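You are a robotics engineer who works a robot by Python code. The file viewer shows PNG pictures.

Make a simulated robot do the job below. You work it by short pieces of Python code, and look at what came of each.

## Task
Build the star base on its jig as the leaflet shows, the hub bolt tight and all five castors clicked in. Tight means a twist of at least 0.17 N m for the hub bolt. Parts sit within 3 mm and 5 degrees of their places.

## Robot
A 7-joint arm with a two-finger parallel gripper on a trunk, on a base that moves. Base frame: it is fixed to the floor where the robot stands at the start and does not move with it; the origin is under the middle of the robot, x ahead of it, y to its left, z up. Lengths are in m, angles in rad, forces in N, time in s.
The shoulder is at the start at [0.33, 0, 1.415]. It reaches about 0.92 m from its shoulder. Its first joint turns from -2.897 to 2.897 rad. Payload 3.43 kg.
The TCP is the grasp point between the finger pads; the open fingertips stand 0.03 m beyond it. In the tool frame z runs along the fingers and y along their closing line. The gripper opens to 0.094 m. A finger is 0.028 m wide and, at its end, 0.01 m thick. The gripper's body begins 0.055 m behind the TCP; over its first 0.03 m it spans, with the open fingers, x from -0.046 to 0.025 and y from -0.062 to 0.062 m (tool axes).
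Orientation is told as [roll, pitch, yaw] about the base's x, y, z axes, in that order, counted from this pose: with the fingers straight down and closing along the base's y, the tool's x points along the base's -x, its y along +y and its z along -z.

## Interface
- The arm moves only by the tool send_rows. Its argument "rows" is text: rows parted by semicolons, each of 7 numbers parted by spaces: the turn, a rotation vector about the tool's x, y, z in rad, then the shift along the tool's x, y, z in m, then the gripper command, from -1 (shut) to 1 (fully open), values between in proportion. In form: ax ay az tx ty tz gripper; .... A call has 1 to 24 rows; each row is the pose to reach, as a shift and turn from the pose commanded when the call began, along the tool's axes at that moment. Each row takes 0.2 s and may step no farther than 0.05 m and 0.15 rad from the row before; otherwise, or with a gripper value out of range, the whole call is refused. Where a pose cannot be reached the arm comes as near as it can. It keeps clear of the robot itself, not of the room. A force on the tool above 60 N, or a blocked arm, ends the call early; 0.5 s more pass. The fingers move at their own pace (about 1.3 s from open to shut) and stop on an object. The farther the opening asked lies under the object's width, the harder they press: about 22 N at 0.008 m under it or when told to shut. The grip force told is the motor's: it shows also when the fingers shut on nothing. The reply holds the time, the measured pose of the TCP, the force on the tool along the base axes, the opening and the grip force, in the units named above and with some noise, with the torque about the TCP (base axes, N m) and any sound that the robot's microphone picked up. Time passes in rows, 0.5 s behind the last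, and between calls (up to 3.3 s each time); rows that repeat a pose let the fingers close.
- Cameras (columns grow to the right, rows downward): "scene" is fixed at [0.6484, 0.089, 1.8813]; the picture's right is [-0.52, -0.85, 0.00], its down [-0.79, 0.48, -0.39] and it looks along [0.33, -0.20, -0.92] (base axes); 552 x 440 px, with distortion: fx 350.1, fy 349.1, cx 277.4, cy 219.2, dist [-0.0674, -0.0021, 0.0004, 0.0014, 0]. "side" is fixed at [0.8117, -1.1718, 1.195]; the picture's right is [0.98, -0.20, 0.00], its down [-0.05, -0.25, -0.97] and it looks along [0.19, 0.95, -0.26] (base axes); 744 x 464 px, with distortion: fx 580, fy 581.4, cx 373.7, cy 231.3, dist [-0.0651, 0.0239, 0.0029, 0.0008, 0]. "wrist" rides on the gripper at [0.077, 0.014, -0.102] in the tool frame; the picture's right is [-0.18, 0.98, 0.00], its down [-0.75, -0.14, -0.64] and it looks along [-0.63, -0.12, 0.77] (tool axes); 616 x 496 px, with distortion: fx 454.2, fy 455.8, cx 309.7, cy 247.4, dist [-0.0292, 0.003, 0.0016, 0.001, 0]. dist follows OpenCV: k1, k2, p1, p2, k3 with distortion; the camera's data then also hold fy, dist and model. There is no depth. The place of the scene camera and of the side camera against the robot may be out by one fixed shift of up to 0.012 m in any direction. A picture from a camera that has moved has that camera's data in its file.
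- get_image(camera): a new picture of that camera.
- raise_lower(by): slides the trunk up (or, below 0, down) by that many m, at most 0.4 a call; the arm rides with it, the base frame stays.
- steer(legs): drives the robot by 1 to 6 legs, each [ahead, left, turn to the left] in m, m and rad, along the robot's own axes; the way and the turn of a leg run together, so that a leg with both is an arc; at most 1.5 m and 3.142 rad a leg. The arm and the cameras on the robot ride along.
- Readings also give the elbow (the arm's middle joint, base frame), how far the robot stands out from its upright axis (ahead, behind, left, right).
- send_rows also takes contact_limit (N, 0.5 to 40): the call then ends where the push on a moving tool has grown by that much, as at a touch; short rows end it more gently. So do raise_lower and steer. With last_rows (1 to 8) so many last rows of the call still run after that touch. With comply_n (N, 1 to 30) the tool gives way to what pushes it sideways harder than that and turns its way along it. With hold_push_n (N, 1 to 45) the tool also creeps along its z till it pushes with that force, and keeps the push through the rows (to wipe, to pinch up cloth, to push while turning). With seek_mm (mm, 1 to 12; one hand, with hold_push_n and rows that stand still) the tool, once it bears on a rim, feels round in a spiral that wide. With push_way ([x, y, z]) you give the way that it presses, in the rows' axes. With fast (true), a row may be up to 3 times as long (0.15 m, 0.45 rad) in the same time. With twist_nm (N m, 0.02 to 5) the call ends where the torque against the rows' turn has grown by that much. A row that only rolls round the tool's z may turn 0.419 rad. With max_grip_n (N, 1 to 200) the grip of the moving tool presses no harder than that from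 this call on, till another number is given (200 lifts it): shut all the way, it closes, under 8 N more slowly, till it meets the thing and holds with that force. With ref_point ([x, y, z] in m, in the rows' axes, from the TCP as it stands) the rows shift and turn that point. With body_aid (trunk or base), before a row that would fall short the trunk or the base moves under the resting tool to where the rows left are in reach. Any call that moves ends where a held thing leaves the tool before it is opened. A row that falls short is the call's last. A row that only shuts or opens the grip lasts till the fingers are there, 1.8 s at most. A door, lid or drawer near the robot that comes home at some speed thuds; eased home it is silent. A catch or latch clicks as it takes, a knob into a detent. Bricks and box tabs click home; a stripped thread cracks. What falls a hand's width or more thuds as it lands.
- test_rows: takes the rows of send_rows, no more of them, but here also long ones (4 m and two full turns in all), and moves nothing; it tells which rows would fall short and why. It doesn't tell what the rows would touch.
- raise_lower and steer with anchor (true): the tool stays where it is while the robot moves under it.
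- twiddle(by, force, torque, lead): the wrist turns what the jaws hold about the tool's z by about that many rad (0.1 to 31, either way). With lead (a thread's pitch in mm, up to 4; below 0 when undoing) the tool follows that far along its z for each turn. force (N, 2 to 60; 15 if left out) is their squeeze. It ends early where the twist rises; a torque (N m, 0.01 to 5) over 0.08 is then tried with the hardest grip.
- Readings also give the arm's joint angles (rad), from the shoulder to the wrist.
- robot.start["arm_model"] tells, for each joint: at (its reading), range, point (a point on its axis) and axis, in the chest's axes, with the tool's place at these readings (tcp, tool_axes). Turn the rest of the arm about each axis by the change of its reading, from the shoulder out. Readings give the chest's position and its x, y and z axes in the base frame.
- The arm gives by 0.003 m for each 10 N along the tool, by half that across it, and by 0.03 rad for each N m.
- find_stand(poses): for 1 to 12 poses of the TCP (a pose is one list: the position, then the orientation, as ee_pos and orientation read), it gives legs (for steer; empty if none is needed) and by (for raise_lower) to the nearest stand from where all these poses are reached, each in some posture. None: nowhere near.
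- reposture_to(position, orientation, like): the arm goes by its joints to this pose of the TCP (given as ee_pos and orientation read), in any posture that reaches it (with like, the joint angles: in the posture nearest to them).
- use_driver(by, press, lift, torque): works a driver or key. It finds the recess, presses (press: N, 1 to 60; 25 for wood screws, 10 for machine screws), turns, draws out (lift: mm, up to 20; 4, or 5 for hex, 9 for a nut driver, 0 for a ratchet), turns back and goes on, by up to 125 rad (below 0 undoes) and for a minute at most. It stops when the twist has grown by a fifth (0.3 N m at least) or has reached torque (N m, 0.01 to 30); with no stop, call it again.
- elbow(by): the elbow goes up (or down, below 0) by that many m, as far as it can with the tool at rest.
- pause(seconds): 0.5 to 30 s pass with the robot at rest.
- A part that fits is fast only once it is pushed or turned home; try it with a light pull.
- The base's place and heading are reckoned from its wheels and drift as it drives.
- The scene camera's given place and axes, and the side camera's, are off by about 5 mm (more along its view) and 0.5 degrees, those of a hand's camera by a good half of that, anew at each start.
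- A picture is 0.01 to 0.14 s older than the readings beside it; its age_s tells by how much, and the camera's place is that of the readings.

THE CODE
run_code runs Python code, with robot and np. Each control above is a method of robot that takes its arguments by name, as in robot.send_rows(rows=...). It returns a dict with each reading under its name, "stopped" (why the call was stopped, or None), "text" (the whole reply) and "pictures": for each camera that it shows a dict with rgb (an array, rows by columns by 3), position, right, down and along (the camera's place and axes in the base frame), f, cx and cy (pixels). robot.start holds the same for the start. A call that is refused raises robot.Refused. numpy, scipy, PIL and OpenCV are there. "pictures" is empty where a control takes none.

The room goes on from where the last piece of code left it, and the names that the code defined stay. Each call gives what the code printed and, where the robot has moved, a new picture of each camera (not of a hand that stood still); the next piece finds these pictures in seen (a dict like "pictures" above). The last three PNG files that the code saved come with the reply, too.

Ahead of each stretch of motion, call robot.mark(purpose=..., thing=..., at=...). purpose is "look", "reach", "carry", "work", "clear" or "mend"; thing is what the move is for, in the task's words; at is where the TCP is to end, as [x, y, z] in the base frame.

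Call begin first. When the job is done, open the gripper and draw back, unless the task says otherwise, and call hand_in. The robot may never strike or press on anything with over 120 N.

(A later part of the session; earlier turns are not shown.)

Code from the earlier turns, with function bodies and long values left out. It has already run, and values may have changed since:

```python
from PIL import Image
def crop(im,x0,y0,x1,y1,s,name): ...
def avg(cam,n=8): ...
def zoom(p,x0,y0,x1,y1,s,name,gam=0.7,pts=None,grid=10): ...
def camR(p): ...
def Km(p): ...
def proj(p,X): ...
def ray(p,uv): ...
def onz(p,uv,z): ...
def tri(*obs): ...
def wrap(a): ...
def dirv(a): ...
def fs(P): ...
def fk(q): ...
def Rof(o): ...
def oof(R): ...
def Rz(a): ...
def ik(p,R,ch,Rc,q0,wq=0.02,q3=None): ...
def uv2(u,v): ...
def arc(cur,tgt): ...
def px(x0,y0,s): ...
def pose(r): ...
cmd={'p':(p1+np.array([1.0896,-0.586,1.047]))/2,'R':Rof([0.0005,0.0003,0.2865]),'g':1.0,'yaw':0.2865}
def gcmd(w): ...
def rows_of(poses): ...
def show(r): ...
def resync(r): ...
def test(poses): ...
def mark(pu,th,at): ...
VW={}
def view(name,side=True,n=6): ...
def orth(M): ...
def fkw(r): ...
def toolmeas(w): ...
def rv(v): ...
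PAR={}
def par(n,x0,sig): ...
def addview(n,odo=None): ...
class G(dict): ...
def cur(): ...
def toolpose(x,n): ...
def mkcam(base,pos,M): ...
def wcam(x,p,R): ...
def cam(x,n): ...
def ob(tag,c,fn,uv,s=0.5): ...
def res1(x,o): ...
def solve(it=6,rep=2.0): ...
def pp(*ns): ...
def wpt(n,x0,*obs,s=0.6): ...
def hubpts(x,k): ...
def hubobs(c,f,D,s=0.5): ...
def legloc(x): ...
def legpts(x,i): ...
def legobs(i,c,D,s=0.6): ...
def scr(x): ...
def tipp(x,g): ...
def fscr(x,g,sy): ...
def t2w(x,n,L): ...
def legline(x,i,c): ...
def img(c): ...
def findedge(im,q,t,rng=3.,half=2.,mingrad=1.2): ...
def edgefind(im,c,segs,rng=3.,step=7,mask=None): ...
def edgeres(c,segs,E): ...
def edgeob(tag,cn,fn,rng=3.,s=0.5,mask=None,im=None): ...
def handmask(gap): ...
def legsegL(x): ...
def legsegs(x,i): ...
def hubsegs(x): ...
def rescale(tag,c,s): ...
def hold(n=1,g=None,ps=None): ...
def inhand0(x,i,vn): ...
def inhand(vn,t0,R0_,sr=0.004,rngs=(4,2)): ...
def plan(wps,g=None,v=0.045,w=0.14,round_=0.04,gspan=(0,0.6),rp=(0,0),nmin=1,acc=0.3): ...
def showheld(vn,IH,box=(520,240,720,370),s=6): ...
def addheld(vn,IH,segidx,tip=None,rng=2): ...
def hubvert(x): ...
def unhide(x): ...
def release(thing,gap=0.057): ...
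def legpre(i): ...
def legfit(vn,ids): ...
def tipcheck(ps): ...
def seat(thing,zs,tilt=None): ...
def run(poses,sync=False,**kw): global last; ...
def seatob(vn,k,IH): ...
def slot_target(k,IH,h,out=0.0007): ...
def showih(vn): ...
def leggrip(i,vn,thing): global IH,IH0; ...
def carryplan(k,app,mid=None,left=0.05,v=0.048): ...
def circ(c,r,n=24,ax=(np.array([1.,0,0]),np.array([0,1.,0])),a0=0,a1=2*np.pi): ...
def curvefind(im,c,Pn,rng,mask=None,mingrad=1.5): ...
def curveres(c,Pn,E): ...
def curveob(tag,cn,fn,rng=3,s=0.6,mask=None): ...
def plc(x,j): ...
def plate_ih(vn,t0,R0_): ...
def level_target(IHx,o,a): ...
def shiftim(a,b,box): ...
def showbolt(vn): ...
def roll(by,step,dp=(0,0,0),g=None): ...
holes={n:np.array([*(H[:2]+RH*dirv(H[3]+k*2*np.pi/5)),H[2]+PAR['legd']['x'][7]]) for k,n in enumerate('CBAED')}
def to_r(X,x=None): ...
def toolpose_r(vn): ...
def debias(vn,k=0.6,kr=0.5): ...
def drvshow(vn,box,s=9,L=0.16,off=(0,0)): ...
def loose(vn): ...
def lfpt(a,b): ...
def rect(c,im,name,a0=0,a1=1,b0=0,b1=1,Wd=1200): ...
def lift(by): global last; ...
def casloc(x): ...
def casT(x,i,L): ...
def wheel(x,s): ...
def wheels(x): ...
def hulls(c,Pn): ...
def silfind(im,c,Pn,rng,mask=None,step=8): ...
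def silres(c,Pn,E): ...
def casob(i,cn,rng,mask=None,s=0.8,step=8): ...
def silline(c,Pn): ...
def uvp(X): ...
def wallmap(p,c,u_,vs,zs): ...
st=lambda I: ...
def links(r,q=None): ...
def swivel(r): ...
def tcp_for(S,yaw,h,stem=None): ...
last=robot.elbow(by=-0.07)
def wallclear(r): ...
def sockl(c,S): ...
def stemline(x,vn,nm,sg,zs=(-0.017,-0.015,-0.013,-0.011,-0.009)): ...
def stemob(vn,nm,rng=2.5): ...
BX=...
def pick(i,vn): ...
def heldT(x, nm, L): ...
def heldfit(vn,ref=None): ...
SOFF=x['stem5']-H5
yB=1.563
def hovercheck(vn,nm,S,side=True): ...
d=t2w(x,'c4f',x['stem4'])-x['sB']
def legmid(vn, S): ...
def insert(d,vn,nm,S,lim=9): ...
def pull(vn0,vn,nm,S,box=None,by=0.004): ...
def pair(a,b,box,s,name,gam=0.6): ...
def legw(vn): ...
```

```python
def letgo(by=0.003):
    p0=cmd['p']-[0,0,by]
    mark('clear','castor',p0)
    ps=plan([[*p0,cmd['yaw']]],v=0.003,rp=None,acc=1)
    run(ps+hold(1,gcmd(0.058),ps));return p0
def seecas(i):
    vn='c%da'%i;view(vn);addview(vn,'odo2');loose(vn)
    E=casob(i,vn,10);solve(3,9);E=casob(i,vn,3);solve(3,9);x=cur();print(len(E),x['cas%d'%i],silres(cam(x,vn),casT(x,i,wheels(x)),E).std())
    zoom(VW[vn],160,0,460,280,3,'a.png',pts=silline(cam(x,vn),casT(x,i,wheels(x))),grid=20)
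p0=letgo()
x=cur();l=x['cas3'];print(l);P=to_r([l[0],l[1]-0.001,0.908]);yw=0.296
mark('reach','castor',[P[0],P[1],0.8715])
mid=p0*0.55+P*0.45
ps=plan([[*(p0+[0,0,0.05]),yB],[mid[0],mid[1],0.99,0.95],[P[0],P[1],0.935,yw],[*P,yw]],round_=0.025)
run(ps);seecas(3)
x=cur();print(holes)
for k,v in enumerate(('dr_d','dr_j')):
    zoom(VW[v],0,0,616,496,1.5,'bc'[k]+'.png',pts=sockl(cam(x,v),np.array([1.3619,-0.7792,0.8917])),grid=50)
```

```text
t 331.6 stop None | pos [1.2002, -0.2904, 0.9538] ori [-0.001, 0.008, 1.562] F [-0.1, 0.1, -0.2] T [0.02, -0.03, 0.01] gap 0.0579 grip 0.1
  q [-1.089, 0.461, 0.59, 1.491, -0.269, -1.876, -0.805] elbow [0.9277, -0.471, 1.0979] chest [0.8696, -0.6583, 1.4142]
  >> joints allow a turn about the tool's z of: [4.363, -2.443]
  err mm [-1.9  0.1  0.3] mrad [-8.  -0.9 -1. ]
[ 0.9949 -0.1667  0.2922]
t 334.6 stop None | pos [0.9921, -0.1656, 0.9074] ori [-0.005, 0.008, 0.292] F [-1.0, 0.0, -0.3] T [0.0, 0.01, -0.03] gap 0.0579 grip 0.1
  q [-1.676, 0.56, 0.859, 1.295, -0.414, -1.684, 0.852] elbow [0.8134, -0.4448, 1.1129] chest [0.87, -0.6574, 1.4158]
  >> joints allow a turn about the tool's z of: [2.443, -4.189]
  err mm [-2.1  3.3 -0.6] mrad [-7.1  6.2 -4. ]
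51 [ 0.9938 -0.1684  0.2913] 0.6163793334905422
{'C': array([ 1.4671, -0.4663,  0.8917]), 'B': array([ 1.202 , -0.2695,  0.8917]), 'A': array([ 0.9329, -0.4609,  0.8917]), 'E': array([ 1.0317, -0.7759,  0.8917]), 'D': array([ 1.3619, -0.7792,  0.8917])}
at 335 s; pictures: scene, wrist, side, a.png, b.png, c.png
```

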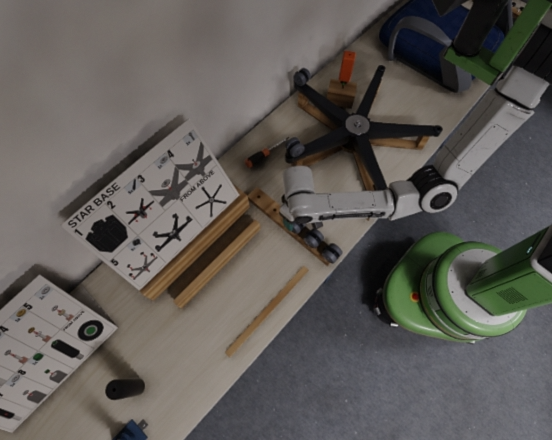

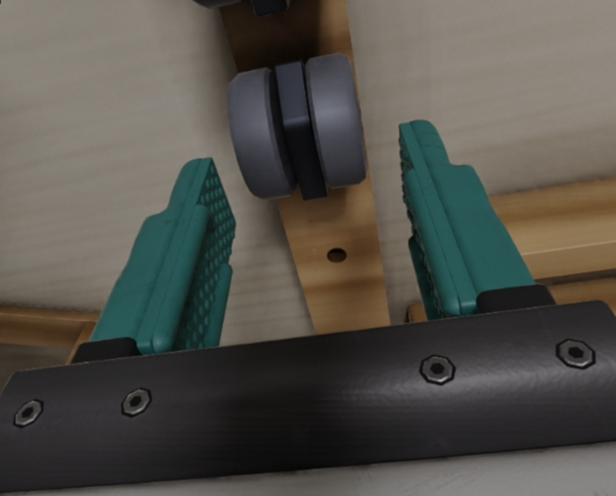

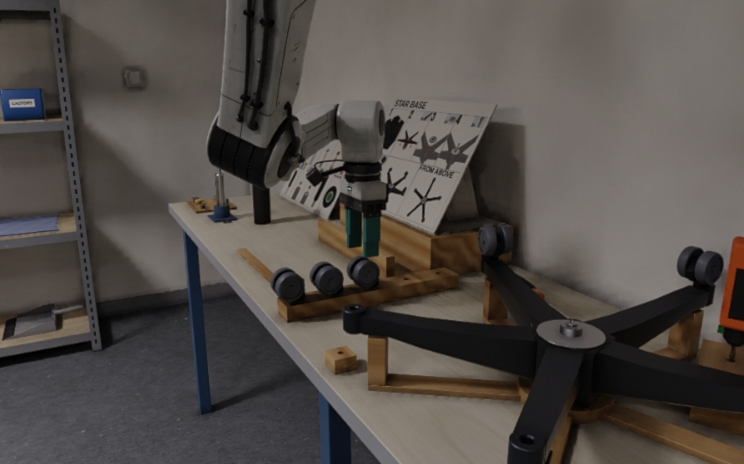

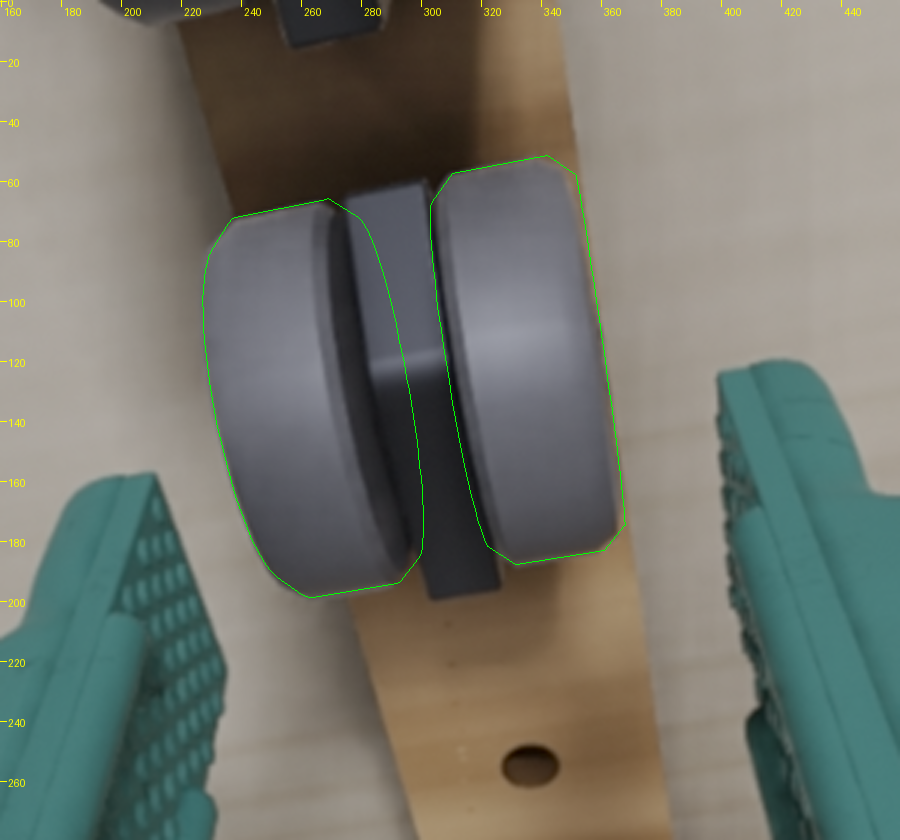

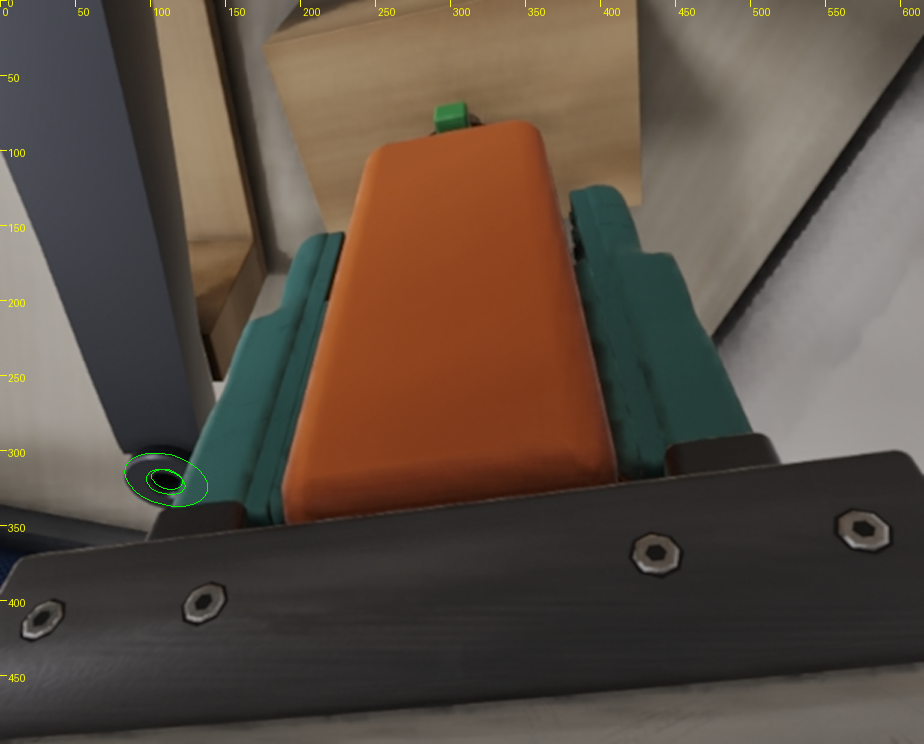

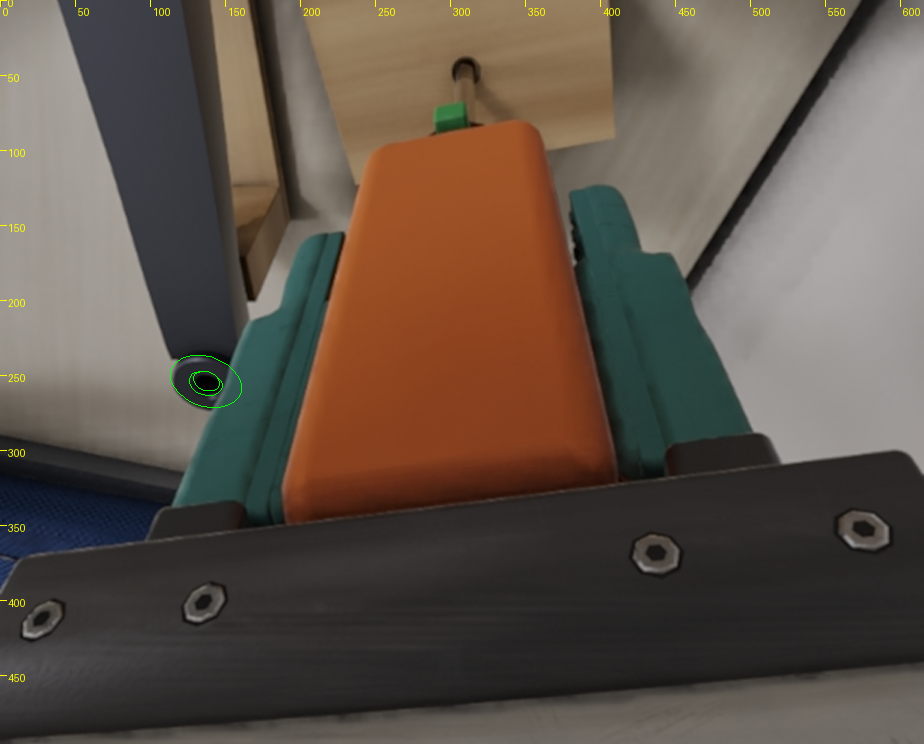

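```python
x=cur()
print('bag foot',[uvp(onz(cam(x,'dr_j'),q,0.78)).round(3) for q in((5,291),(110,315))], 'D',uvp(holes['D']))
print('bag in scene',[uvp(onz(cam(x,'scene'),q,z)).round(3) for q in((380,40),(392,58),(425,78)) for z in(0.78,0.9)])
par('sD',holes['D'],[.003,.003,.0007])
for it in range(2):
    for v in('dr_d','dr_j','dr_e','dr_i'):
        E=curveob('sDin',v,lambda x:circ(x['sD']-[0,0,.0015],0.0056,20),2.5,0.8)
    solve(3,9)
x=cur();print(x['sD'],PAR['sD']['sd'])
ims=[]
for v in('dr_d','dr_j','dr_e','dr_i'):
    c=cam(x,v);a,b=proj(c,x['sD']).ravel().astype(int);zoom(VW[v],a-32,b-25,a+32,b+25,6,'a.png',gam=0.5,pts=sockl(c,x['sD']));ims.append(np.array(Image.open('a.png')))
Image.fromarray(np.hstack(ims)).save('a.png')
pick(3,'c3a');print(heldfit('c3c')*1e3)
```

```text
bag foot [array([ 0.919, -1.355,  0.78 ]), array([ 1.027, -1.357,  0.78 ])] D [ 1.0708 -1.1469  0.8917]
bag in scene [array([ 1.218, -1.399,  0.78 ]), array([ 1.157, -1.259,  0.9  ]), array([ 1.115, -1.342,  0.78 ]), array([ 1.065, -1.208,  0.9  ]), array([ 0.946, -1.341,  0.78 ]), array([ 0.914, -1.208,  0.9  ])]
[ 1.3628 -0.7814  0.8919] [0.0006 0.0008 0.0006]
t 337.2 stop None | pos [0.9945, -0.169, 0.8728] ori [-0.007, -0.002, 0.292] F [0.1, 0.1, -0.6] T [-0.03, -0.02, 0.0] gap 0.046 grip 22.2
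  q [-1.658, 0.532, 0.848, 1.211, -0.396, -1.585, 0.88] elbow [0.8193, -0.4499, 1.1082] chest [0.87, -0.6574, 1.4158]
  >> joints allow a turn about the tool's z of: [2.443, -4.189]
  err mm [1.6 0.8 1.3] mrad [-6.1 -1.9 -3. ]
[ 0.6069 -0.2512 30.3381]
at 337 s; pictures: scene, wrist, side, a.png
```

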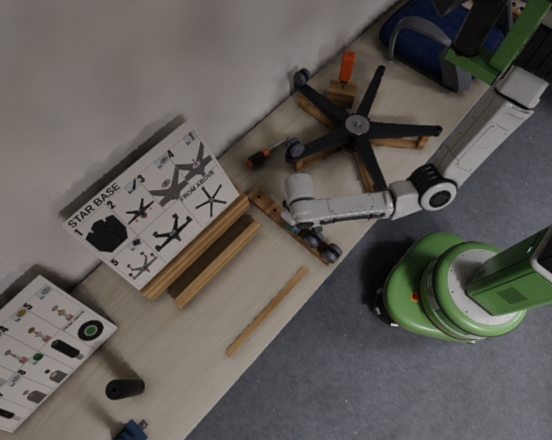

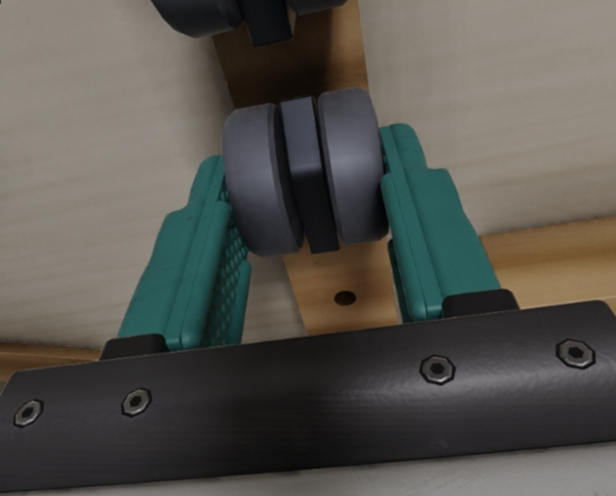

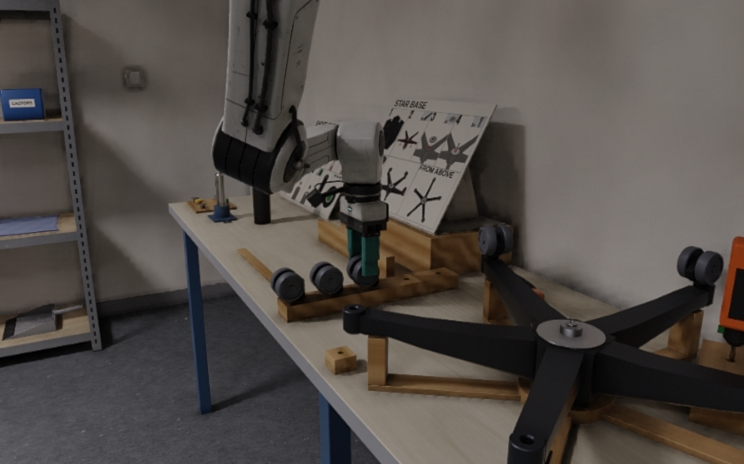

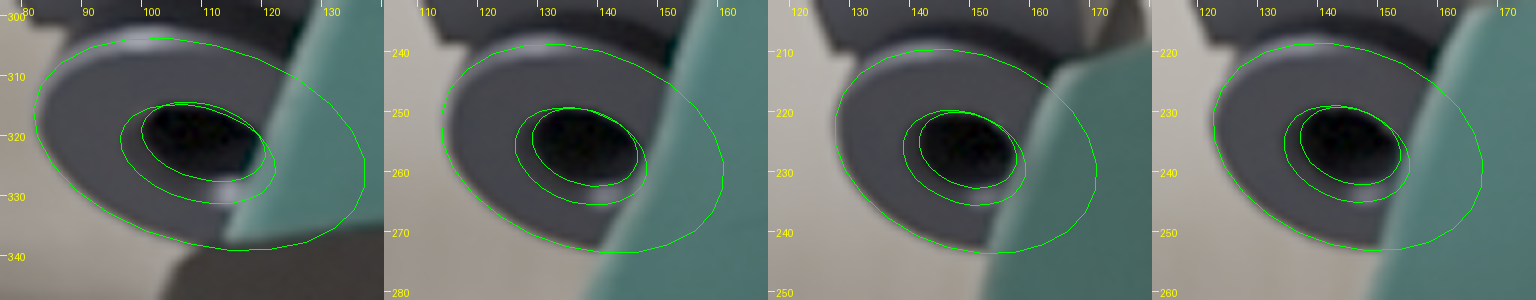

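```python
par('stem3',heldfit('c3c')+SOFF,[.0006,.0003,.0006]);x=cur();print(x['hub'],[np.linalg.norm(x[s][:2]-x['hub'][:2]).round(4) for s in('sB','sC','sD')])
yD=-0.951
PD=tcp_for(x['sD'],yD,0.007,x['stem3']);print(PD)
p0=cmd['p'].copy();y0=cmd['yaw']
def carry(PT_,yT,first=0.2,v=0.045,**k):
    p0=cmd['p'].copy();y0=cmd['yaw'];mid=p0*(1-first)+PT_*first
    return plan([[*(p0+[0,0,0.08]),y0],[mid[0],mid[1],0.995,y0+(yT-y0)*first],[PT_[0],PT_[1],1.002,yT],[*PT_,yT]],v=v,round_=0.02,acc=0.2,**k)
ps=carry(PD,yD,0.15);test(ps)
for q in ps: print(q[0].round(3),round(q[3],2))
```

```text
[ 1.1992 -0.5503  0.8696  0.304 ] [np.float64(0.282), np.float64(0.2817), np.float64(0.2831)]
[ 1.3524 -0.7645  0.9823]
22 rows: every row is in reach
[ 0.993 -0.17   0.88 ] 0.3
[ 0.993 -0.17   0.898] 0.3
[ 0.993 -0.17   0.924] 0.3
[ 0.999 -0.179  0.956] 0.28
[ 1.02  -0.214  0.973] 0.2
[ 1.041 -0.249  0.99 ] 0.13
[ 1.063 -0.286  0.995] 0.05
[ 1.086 -0.324  0.996] -0.03
[ 1.109 -0.361  0.996] -0.11
[ 1.131 -0.399  0.997] -0.19
[ 1.154 -0.437  0.997] -0.26
[ 1.177 -0.474  0.998] -0.34
[ 1.2   -0.512  0.999] -0.42
[ 1.223 -0.55   0.999] -0.5
[ 1.245 -0.587  1.   ] -0.58
[ 1.268 -0.625  1.   ] -0.66
[ 1.291 -0.663  1.001] -0.74
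[ 1.314 -0.701  1.001] -0.82
[ 1.332 -0.731  1.002] -0.88
[ 1.346 -0.753  1.001] -0.93
[ 1.352 -0.764  0.991] -0.95
[ 1.352 -0.764  0.982] -0.95
at 337 s; pictures: scene, wrist, side
```

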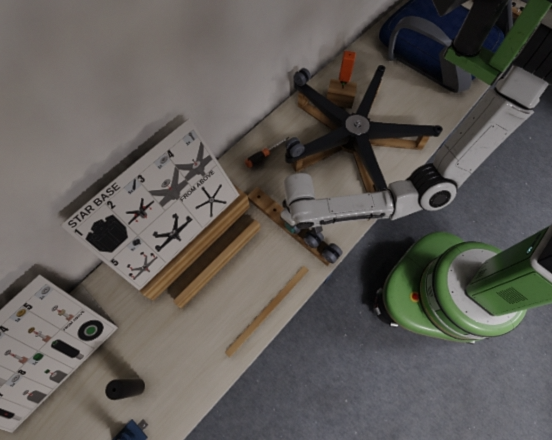

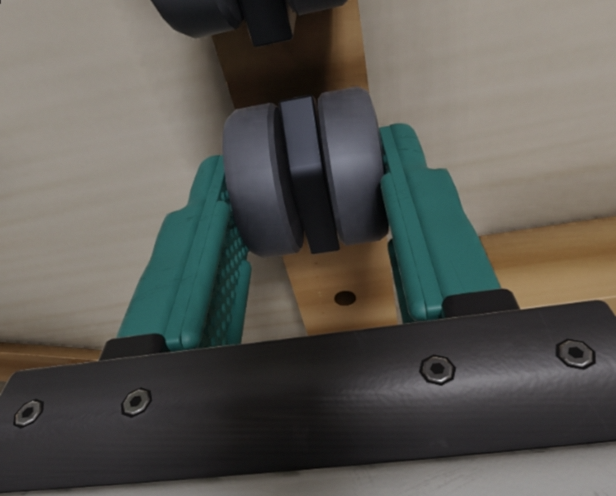

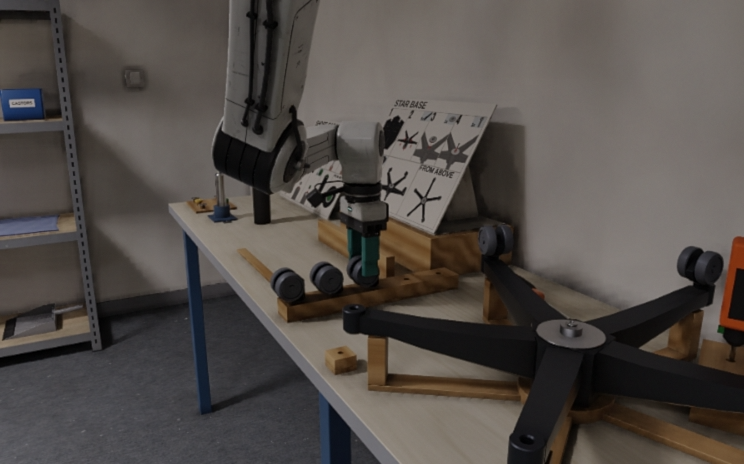

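```python
ob('sDr',None,lambda x:np.array([np.linalg.norm(x['sD'][:2]-x['hub'][:2])-0.2818]),np.zeros(1),0.0005)
mark('carry','castor',PD)
run(ps);print(swivel(last))
d=hovercheck('c3f','stem3','sD',side=False)
x=cur();p,R=toolpose(x,'c3f');print('socket-tip in tool',(-d@R*1e3).round(1));print((legmid('c3f',x['sD']).T*1e3).round(1))
```

```text
t 342.0 stop None | pos [1.3505, -0.765, 0.9847] ori [0.005, -0.001, -0.957] F [0.3, -0.1, -0.3] T [-0.01, 0.01, 0.01] gap 0.046 grip 22.0
  q [-0.332, 0.892, 1.375, 1.459, -0.869, -1.646, 0.218] elbow [1.131, -0.5171, 1.1876] chest [0.8702, -0.6576, 1.4163]
  >> joints allow a turn about the tool's z of: [2.967, -3.665]
  err mm [-1.9 -0.5  2.4] mrad [ 2.1 -4.7 -6. ]
(np.float64(-30.36603872391102), np.float64(0.2253291062276497), np.float64(0.5406783392950778))
tip-socket mm [-1.  -1.5  9.3] held [ 0.4 -0.2 30.3]
socket-tip in tool [0.7 1.6 9.3]
[[37.3 35.1 32.8 30.5 28.2 25.9 23.5 21.1 18.6 16.1 13.6 11.   8.4  5.8]
 [ 0.6  0.6  0.6  0.7  0.7  0.7  0.7  0.8  0.8  0.8  0.6  0.5  0.6  0.5]
 [32.2 32.2 32.1 32.1 31.9 32.  32.  31.8 31.9 31.7 31.  30.9 30.7 30.6]]
at 342 s; pictures: scene, wrist, side
```

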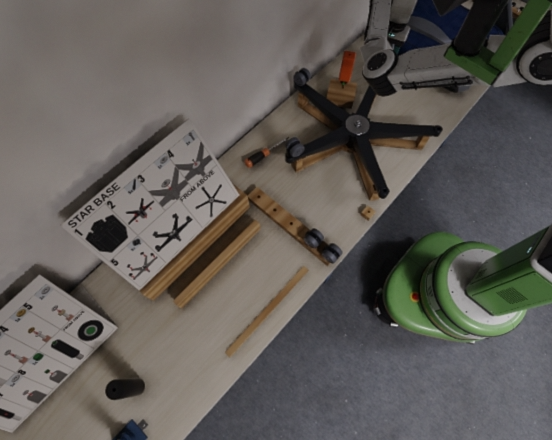

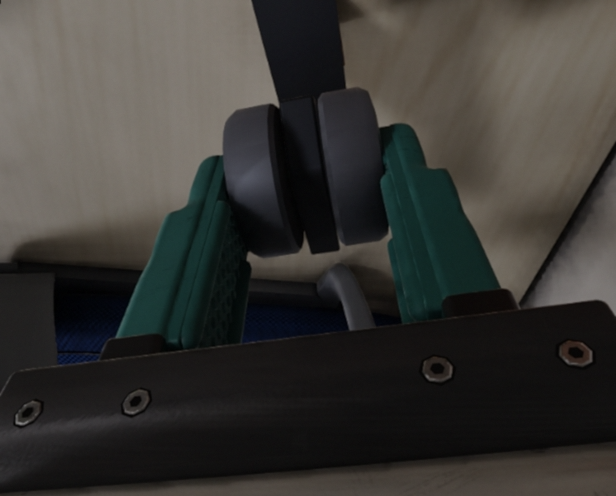

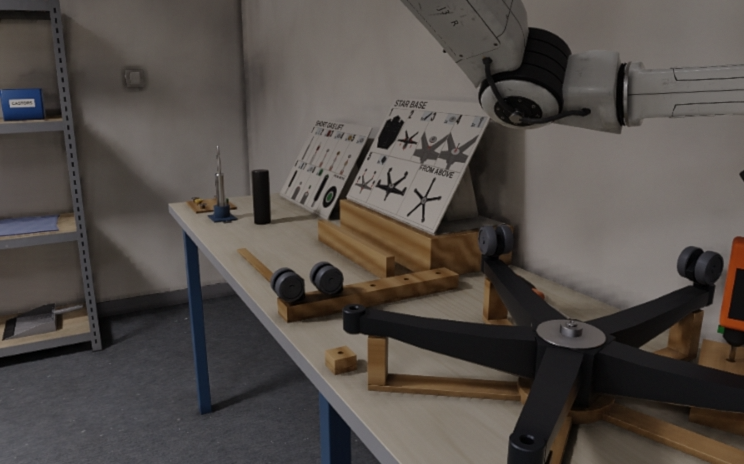

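```python
d=-(R@np.array([0.0007,0.0012,0.0093]))
insert(d,'c3g','stem3','sD');print(legw('c3g'))
```

```text
t 344.5 stop None | pos [1.3506, -0.7638, 0.9535] ori [0.007, -0.002, -0.957] F [1.7, -0.7, 5.9] T [0.1, 0.08, -0.01] gap 0.046 grip 21.5
  q [-0.325, 0.855, 1.391, 1.4, -0.831, -1.588, 0.248] elbow [1.1228, -0.5215, 1.1762] chest [0.8699, -0.6569, 1.4139]
  >> joints allow a turn about the tool's z of: [2.967, -3.665]
  >> heard: snap
  err mm [-2.4 -0.5  6. ] mrad [ 2.4 -6.9 -6. ]
tip-socket mm [ -0.3  -0.6 -23.4] held [ 0.5 -0.2 30.2]
[98.  96.8 95.8 95.1 96.1 95.2 94.4 93.4 92.6 91.7 90.8]
at 344 s; pictures: scene, wrist, side
```

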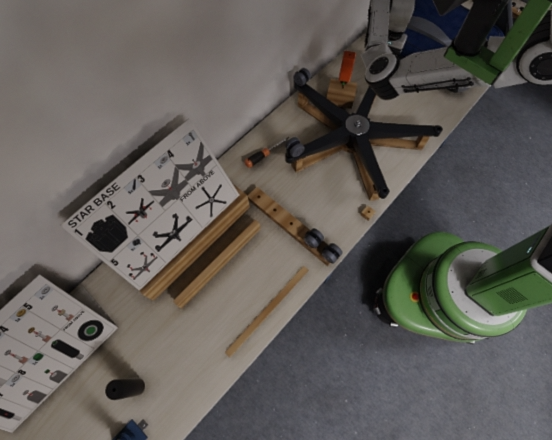

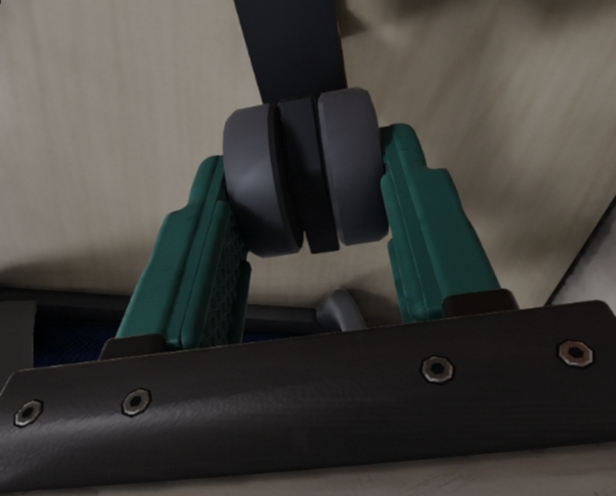

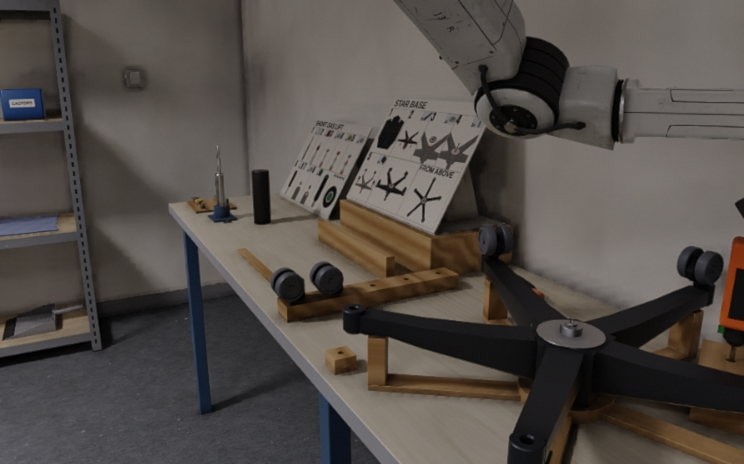

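```python
pull('c3g','c3i','stem3','sD',(690,345,740,415),by=0.0062);print(legw('c3i'))
```

```text
t 345.6 stop None | pos [1.3508, -0.7646, 0.9566] ori [0.005, -0.002, -0.957] F [1.1, -1.0, -0.8] T [0.06, 0.04, 0.08] gap 0.046 grip 21.5
  q [-0.325, 0.859, 1.388, 1.403, -0.834, -1.593, 0.246] elbow [1.1263, -0.522, 1.1781] chest [0.8701, -0.6568, 1.4137]
  >> joints allow a turn about the tool's z of: [2.967, -3.665]
  err mm [-2.2 -1.3  2.9] mrad [ 1.3 -5.2 -6. ]
tip-socket mm [ -0.1  -0.7 -20.1] held [ 0.7 -0.1 30.2]
leg tip px (array([ 0.1089, -0.8189]), 0.9944821242102564)
hub px (array([-0.0134,  0.0027]), 0.9998297187086631)
[96.8 96.2 95.5 94.9 95.6 94.9 94.1 93.1 92.3 91.4 90.7]
at 346 s; pictures: scene, wrist, side
```

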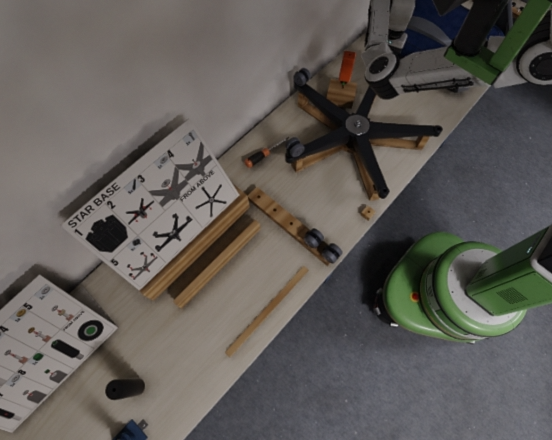

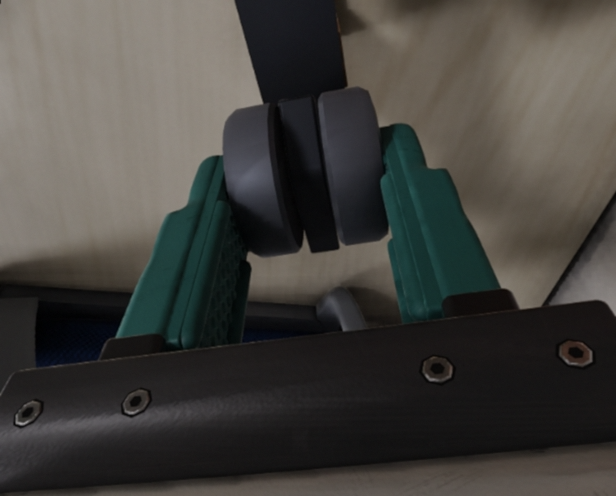

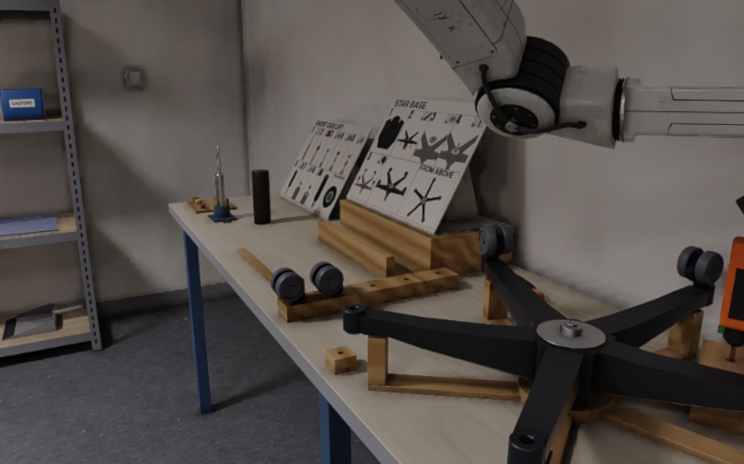

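```python
p0=letgo(0.002)
x=cur();l=x['cas2'];print(l);P=to_r([l[0],l[1],0.907]);yw=0.296
mark('reach','castor',[P[0],P[1],0.8715])
m1=p0*0.9+P*0.1;m2=p0*0.25+P*0.75
ps=plan([[*(p0+[0,0,0.045]),yD],[m1[0],m1[1],0.998,yD+0.1],[m2[0],m2[1],0.965,0.02],[P[0],P[1],0.93,yw],[*P,yw]],round_=0.025)
run(ps);seecas(2)
x=cur()
par('sE',holes['E'],[.002,.002,.0007]);par('sA',holes['A'],[.002,.002,.0007]);x=cur()
sd=VW['c2a']['side'];cd=cam(x,'side')
zoom(sd,496,420,556,464,14,'b.png',gam=0.5,pts=sockl(cd,x['sE']));zoom(sd,333,292,378,337,16,'c.png',gam=0.5,pts=sockl(cd,x['sA']))
for S in('sE','sA'):
    for v in list(VW)[25:]:
        if 'v_'+v in PAR:
            c=cam(x,v);q=proj(c,x[S]).ravel()
            if (x[S]-c['position'])@c['along']>0.1 and 5<q[0]<611 and 5<q[1]<350: print(S,v,q.round())
```

```text
t 346.5 stop None | pos [1.3516, -0.7644, 0.9562] ori [-0.002, -0.005, -0.955] F [0.5, 0.1, 0.1] T [0.02, 0.0, 0.02] gap 0.0579 grip 0.0
  q [-0.328, 0.855, 1.386, 1.4, -0.84, -1.592, 0.255] elbow [1.1225, -0.5193, 1.1766] chest [0.87, -0.6567, 1.4138]
  >> joints allow a turn about the tool's z of: [2.967, -3.665]
  err mm [-1.4 -1.1  4.5] mrad [-5.2 -1.3 -4. ]
[ 0.9238 -0.1906  0.2937]
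t 350.9 stop None | pos [0.9245, -0.1909, 0.9068] ori [-0.003, -0.002, 0.292] F [0.2, 0.4, 0.1] T [-0.01, -0.01, 0.01] gap 0.0579 grip 0.0
  q [-2.025, 0.986, 1.709, 1.363, -1.016, -1.34, 0.555] elbow [0.6878, -0.4089, 1.2076] chest [0.871, -0.6577, 1.4137]
  >> joints allow a turn about the tool's z of: [2.443, -4.014]
  err mm [ 1.6  1.5 -0.2] mrad [-2.3 -2.8 -4. ]
52 [ 0.9239 -0.1907  0.2935] 0.6373872829072184
at 351 s; pictures: scene, wrist, side, a.png, b.png, c.png
```

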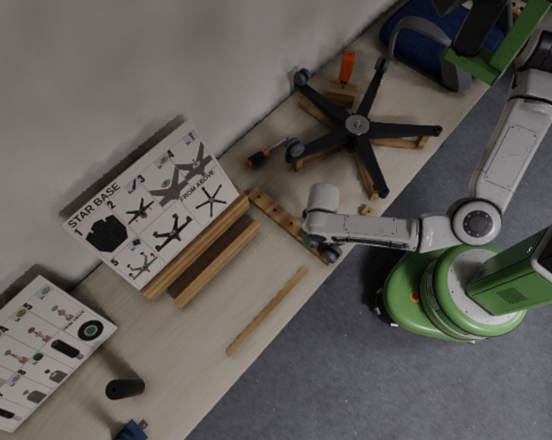

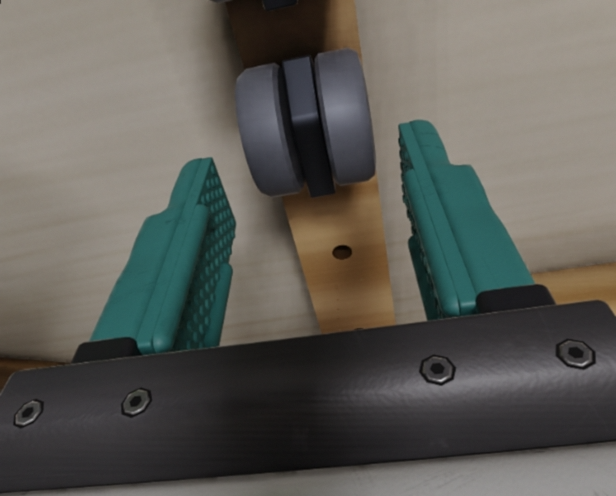

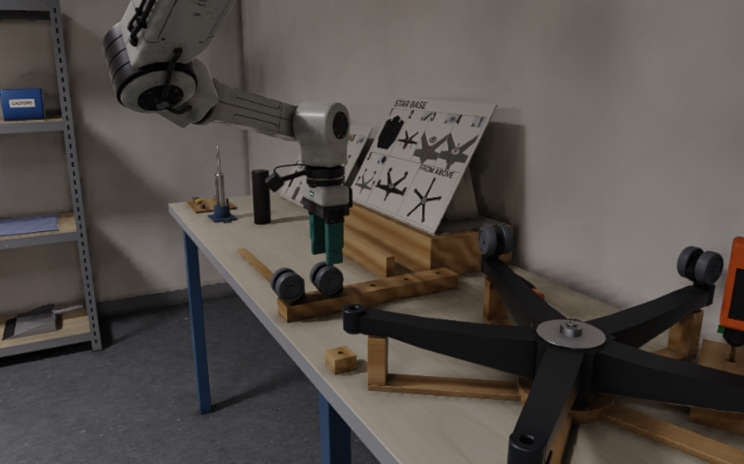

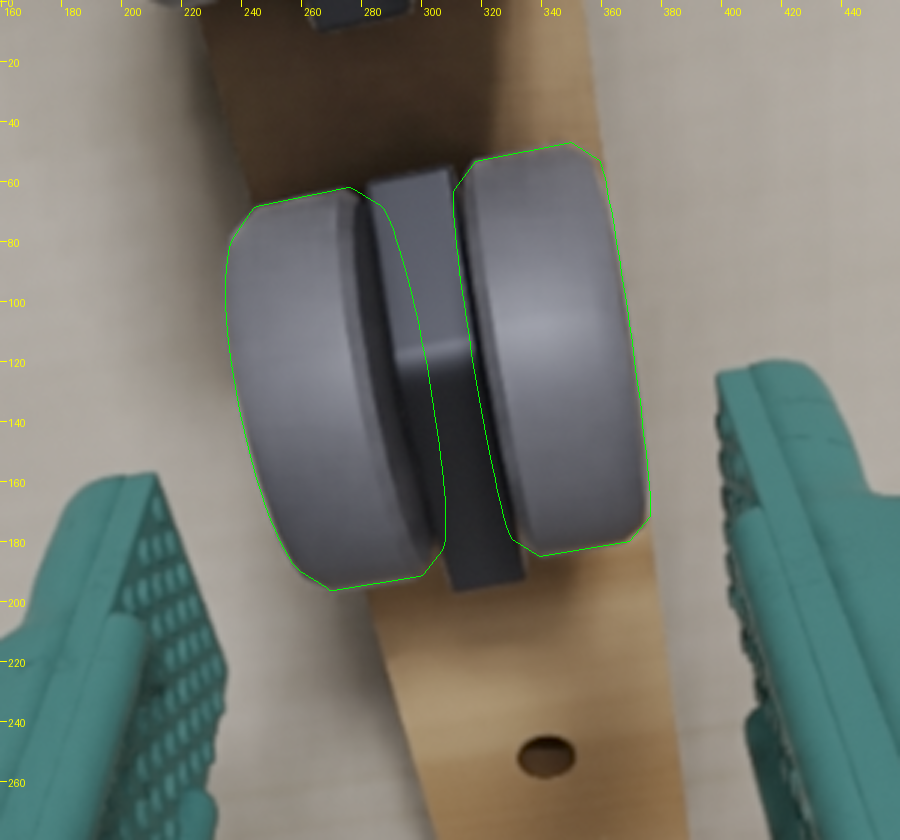

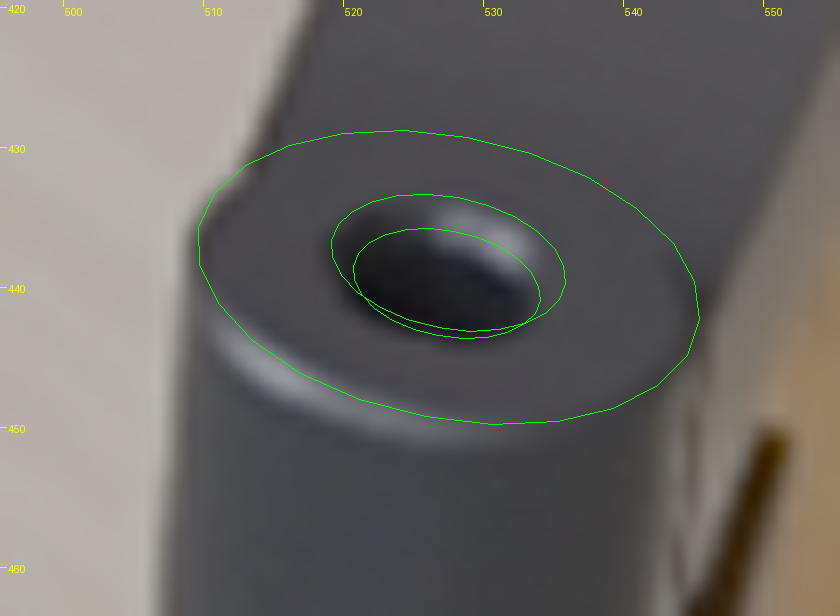

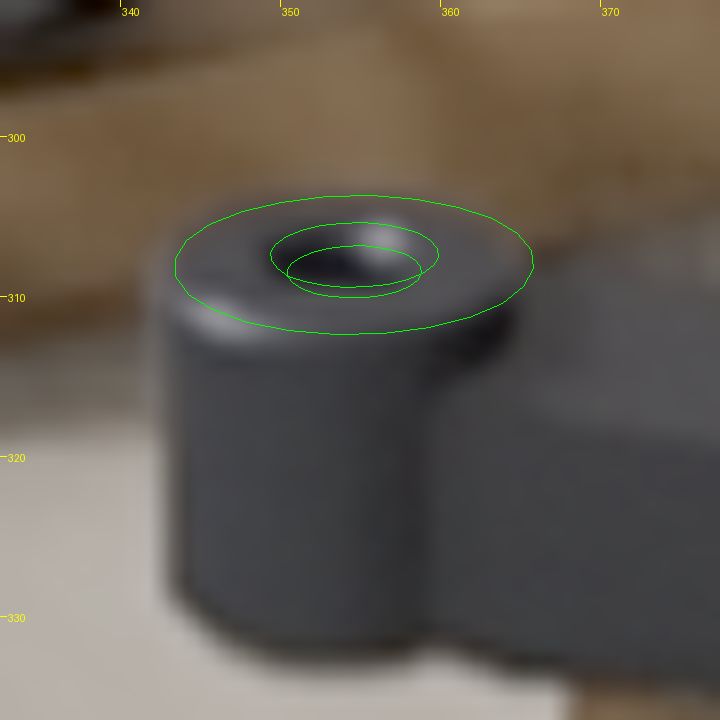

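```python
ob('sE','side',lambda x:x['sE'],(527.0,438.8),0.4);ob('sA','side',lambda x:x['sA'],(353.8,307.3),0.4)
for S in('sE','sA'): ob(S+'r',None,lambda x,S=S:np.array([np.linalg.norm(x[S][:2]-x['hub'][:2])-0.282]),np.zeros(1),0.0006)
solve(3,9);x=cur();print(x['sE'],x['sA'])
pick(2,'c2a');h=heldfit('c2c');print(h*1e3)
par('stem2',h+SOFF,[.0006,.0003,.0006]);x=cur()
yE=-2.207;yA=-3.464
PE=tcp_for(x['sE'],yE,0.007,x['stem2']);PA=tcp_for(x['sA'],yA,0.007,x['stem2']);print(PE,PA)
test(carry(PE,yE,0.15))
p0=cmd['p'].copy();y0=cmd['yaw']
psE=plan([[*(p0+[0,0,0.08]),y0],[0.98,-0.28,0.995,y0-0.3],[1.085,-0.52,1.0,y0-1.3],[PE[0],PE[1],1.002,yE],[*PE,yE]],round_=0.03,acc=0.2)
test(psE)
test(carry(PA,yA,0.3));test(carry(PA,yA+2*np.pi,0.3))
```

```text
[ 1.031  -0.7766  0.8917] [ 0.9319 -0.4605  0.8918]
t 353.3 stop None | pos [0.9227, -0.1931, 0.8715] ori [-0.001, -0.004, 0.299] F [-0.5, 0.9, 0.1] T [-0.02, 0.02, 0.03] gap 0.046 grip 21.4
  q [-2.004, 0.949, 1.733, 1.274, -0.998, -1.267, 0.581] elbow [0.6998, -0.411, 1.1947] chest [0.871, -0.6578, 1.414]
  >> joints allow a turn about the tool's z of: [2.443, -4.014]
  err mm [-0.3 -0.4  0. ] mrad [ 0.2 -2.1  1.1]
[ 0.0605 -0.1226 30.7583]
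[ 1.0452 -0.7612  0.9825] [ 0.9522 -0.4691  0.9825]
24 rows: every row is in reach
25 rows: every row is in reach
33 rows: every row is in reach
24 rows: every row is in reach
at 353 s; pictures: scene, wrist, side
```

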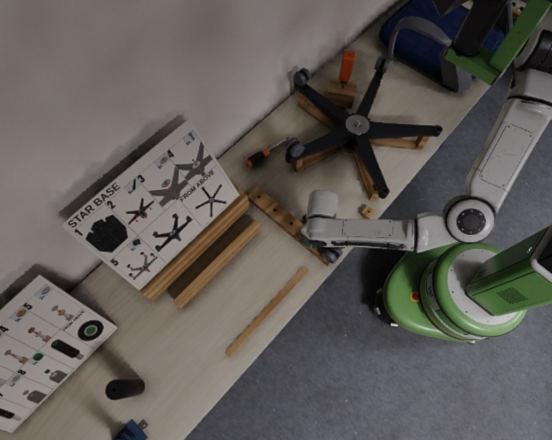

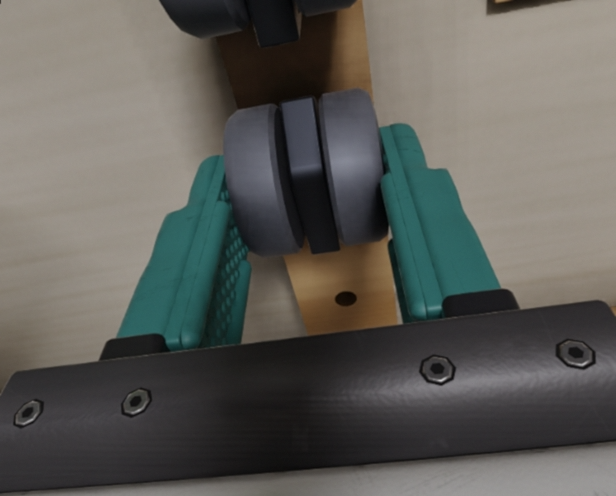

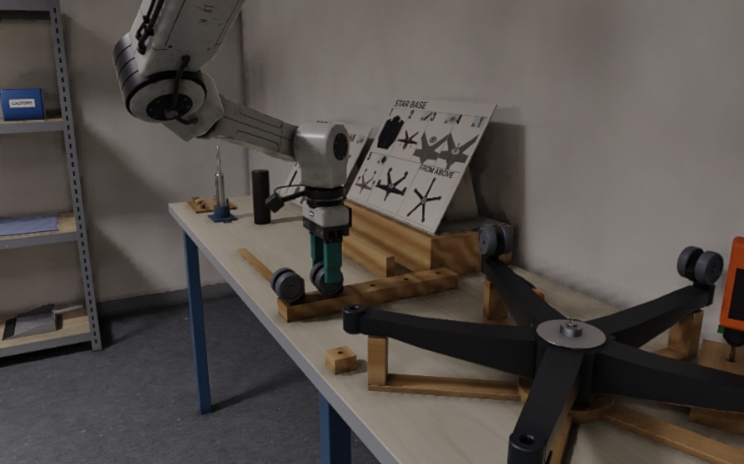

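```python
psE=plan([[*(p0+[0,0,0.08]),y0],[0.97,-0.28,0.995,y0-0.36],[1.06,-0.52,1.0,y0-1.43],[PE[0],PE[1],1.002,yE],[*PE,yE]],v=0.046,w=0.145,round_=0.025,acc=0.22)
print(len(psE));test(psE)
mark('carry','castor',PE)
run(psE);print(swivel(last))
d=hovercheck('c2f','stem2','sE',side=False)
x=cur();p,R=toolpose(x,'c2f');print('socket-tip in tool',(-d@R*1e3).round(1));print((legmid('c2f',x['sE']).T*1e3).round(1))
```

```text
23
23 rows: every row is in reach
t 358.3 stop None | pos [1.0446, -0.7609, 0.9853] ori [0.001, -0.001, -2.205] F [0.8, -0.8, -1.5] T [0.02, -0.02, 0.03] gap 0.046 grip 21.9
  q [-0.752, 0.922, 2.119, 2.351, -0.756, -1.7, 0.764] elbow [1.0415, -0.4269, 1.1731] chest [0.8708, -0.6565, 1.4139]
  >> joints allow a turn about the tool's z of: [3.316, -4.363]
  err mm [-0.6  0.3  2.8] mrad [-1.4 -0.2  2. ]
(np.float64(-25.921474333285893), np.float64(0.3156926082426), np.float64(0.3024123992062856))
tip-socket mm [-0.1  0.8  9.1] held [-0.2 -0.2 31.2]
socket-tip in tool [-0.5  0.6  9.1]
[[37.2 35.  32.8 30.5 28.2 25.8 23.4 21.  18.5 16.  13.5 11.   8.4  5.7]
 [ 0.  -0.1  0.1  0.2  0.2  0.2  0.2  0.2  0.2  0.2  0.2 -0.3 -0.4 -0.4]
 [32.2 32.1 32.4 32.6 32.5 32.4 32.4 32.4 32.3 32.3 32.1 30.9 30.9 30.7]]
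at 358 s; pictures: scene, wrist, side, b.png
```

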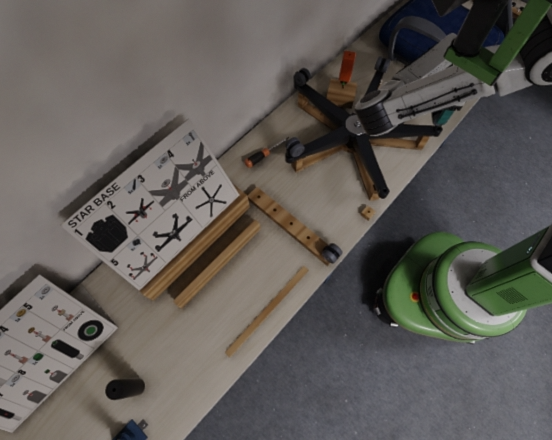

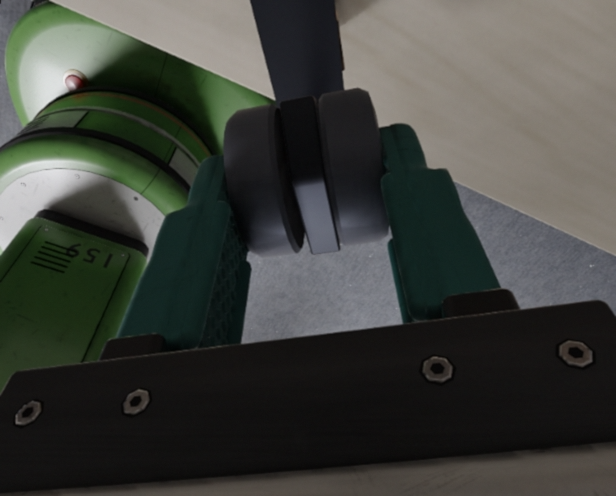

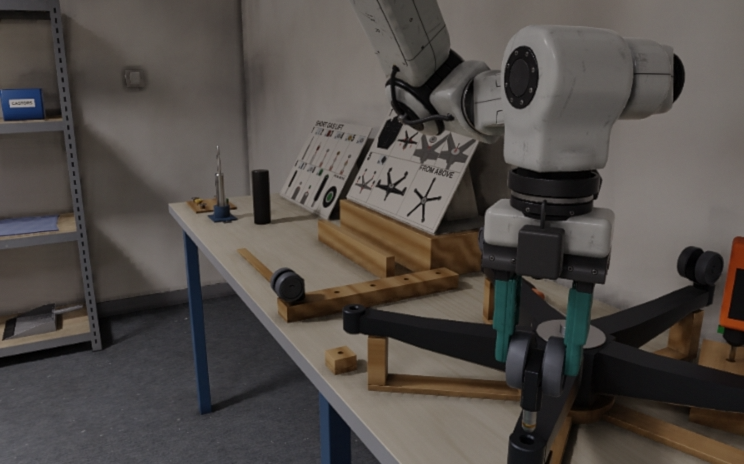

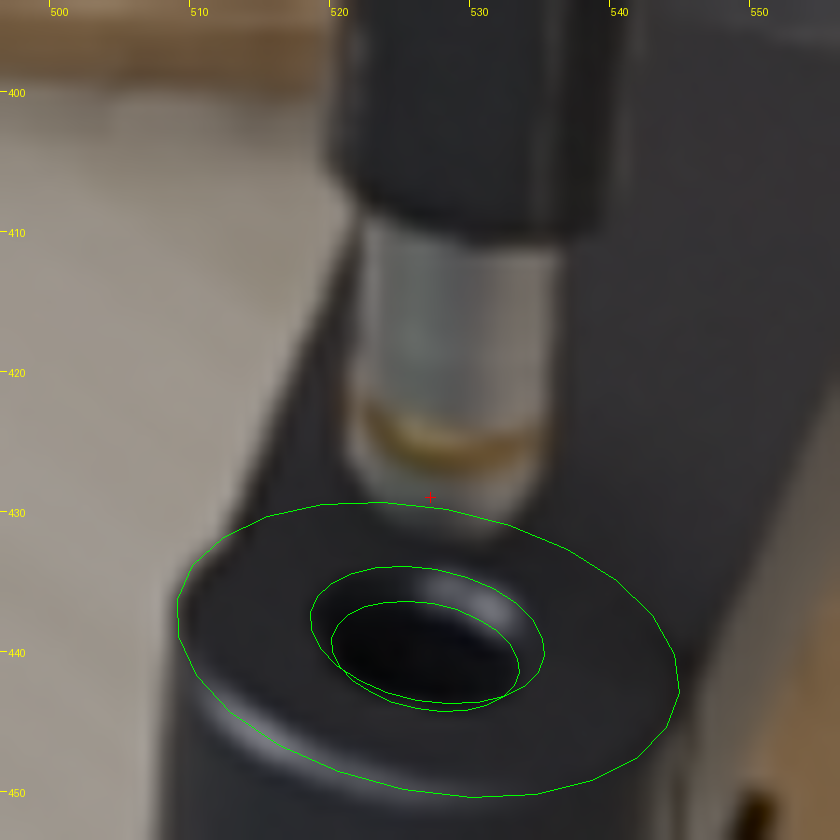

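```python
insert(np.array([0.0002,0.0004,0.0091]),'c2g','stem2','sE');print(legw('c2g'))
```

```text
t 361.0 stop stopped in row 11: the force on the tool changed by as much as was asked; the commanded pose now lies on the row's line, as far along as the tool got | pos [1.0442, -0.7638, 0.9531] ori [0.001, 0.001, -2.203] F [-1.5, -1.6, -1.9] T [0.07, -0.07, 0.01] gap 0.046 grip 21.4
  q [-0.757, 0.913, 2.187, 2.283, -0.702, -1.625, 0.775] elbow [1.0353, -0.4304, 1.1687] chest [0.8708, -0.6565, 1.4138]
  >> joints allow a turn about the tool's z of: [3.142, -4.538]
  >> heard: snap
  >> stopped in row 11: the force on the tool changed by as much as was asked; the commanded pose now lies on the row's line, as far along as the tool got
  err mm [-0.8 -2.2  0. ] mrad [ 0.2 -1.4  4. ]
tip-socket mm [ -0.5  -1.4 -22.4] held [-0.1 -0.2 31.2]
[98.7 97.7 96.5 95.6 94.4 93.4 92.7 92.  91.1 90.3 89.3 88.5]
at 361 s; pictures: scene, wrist, side, b.png
```

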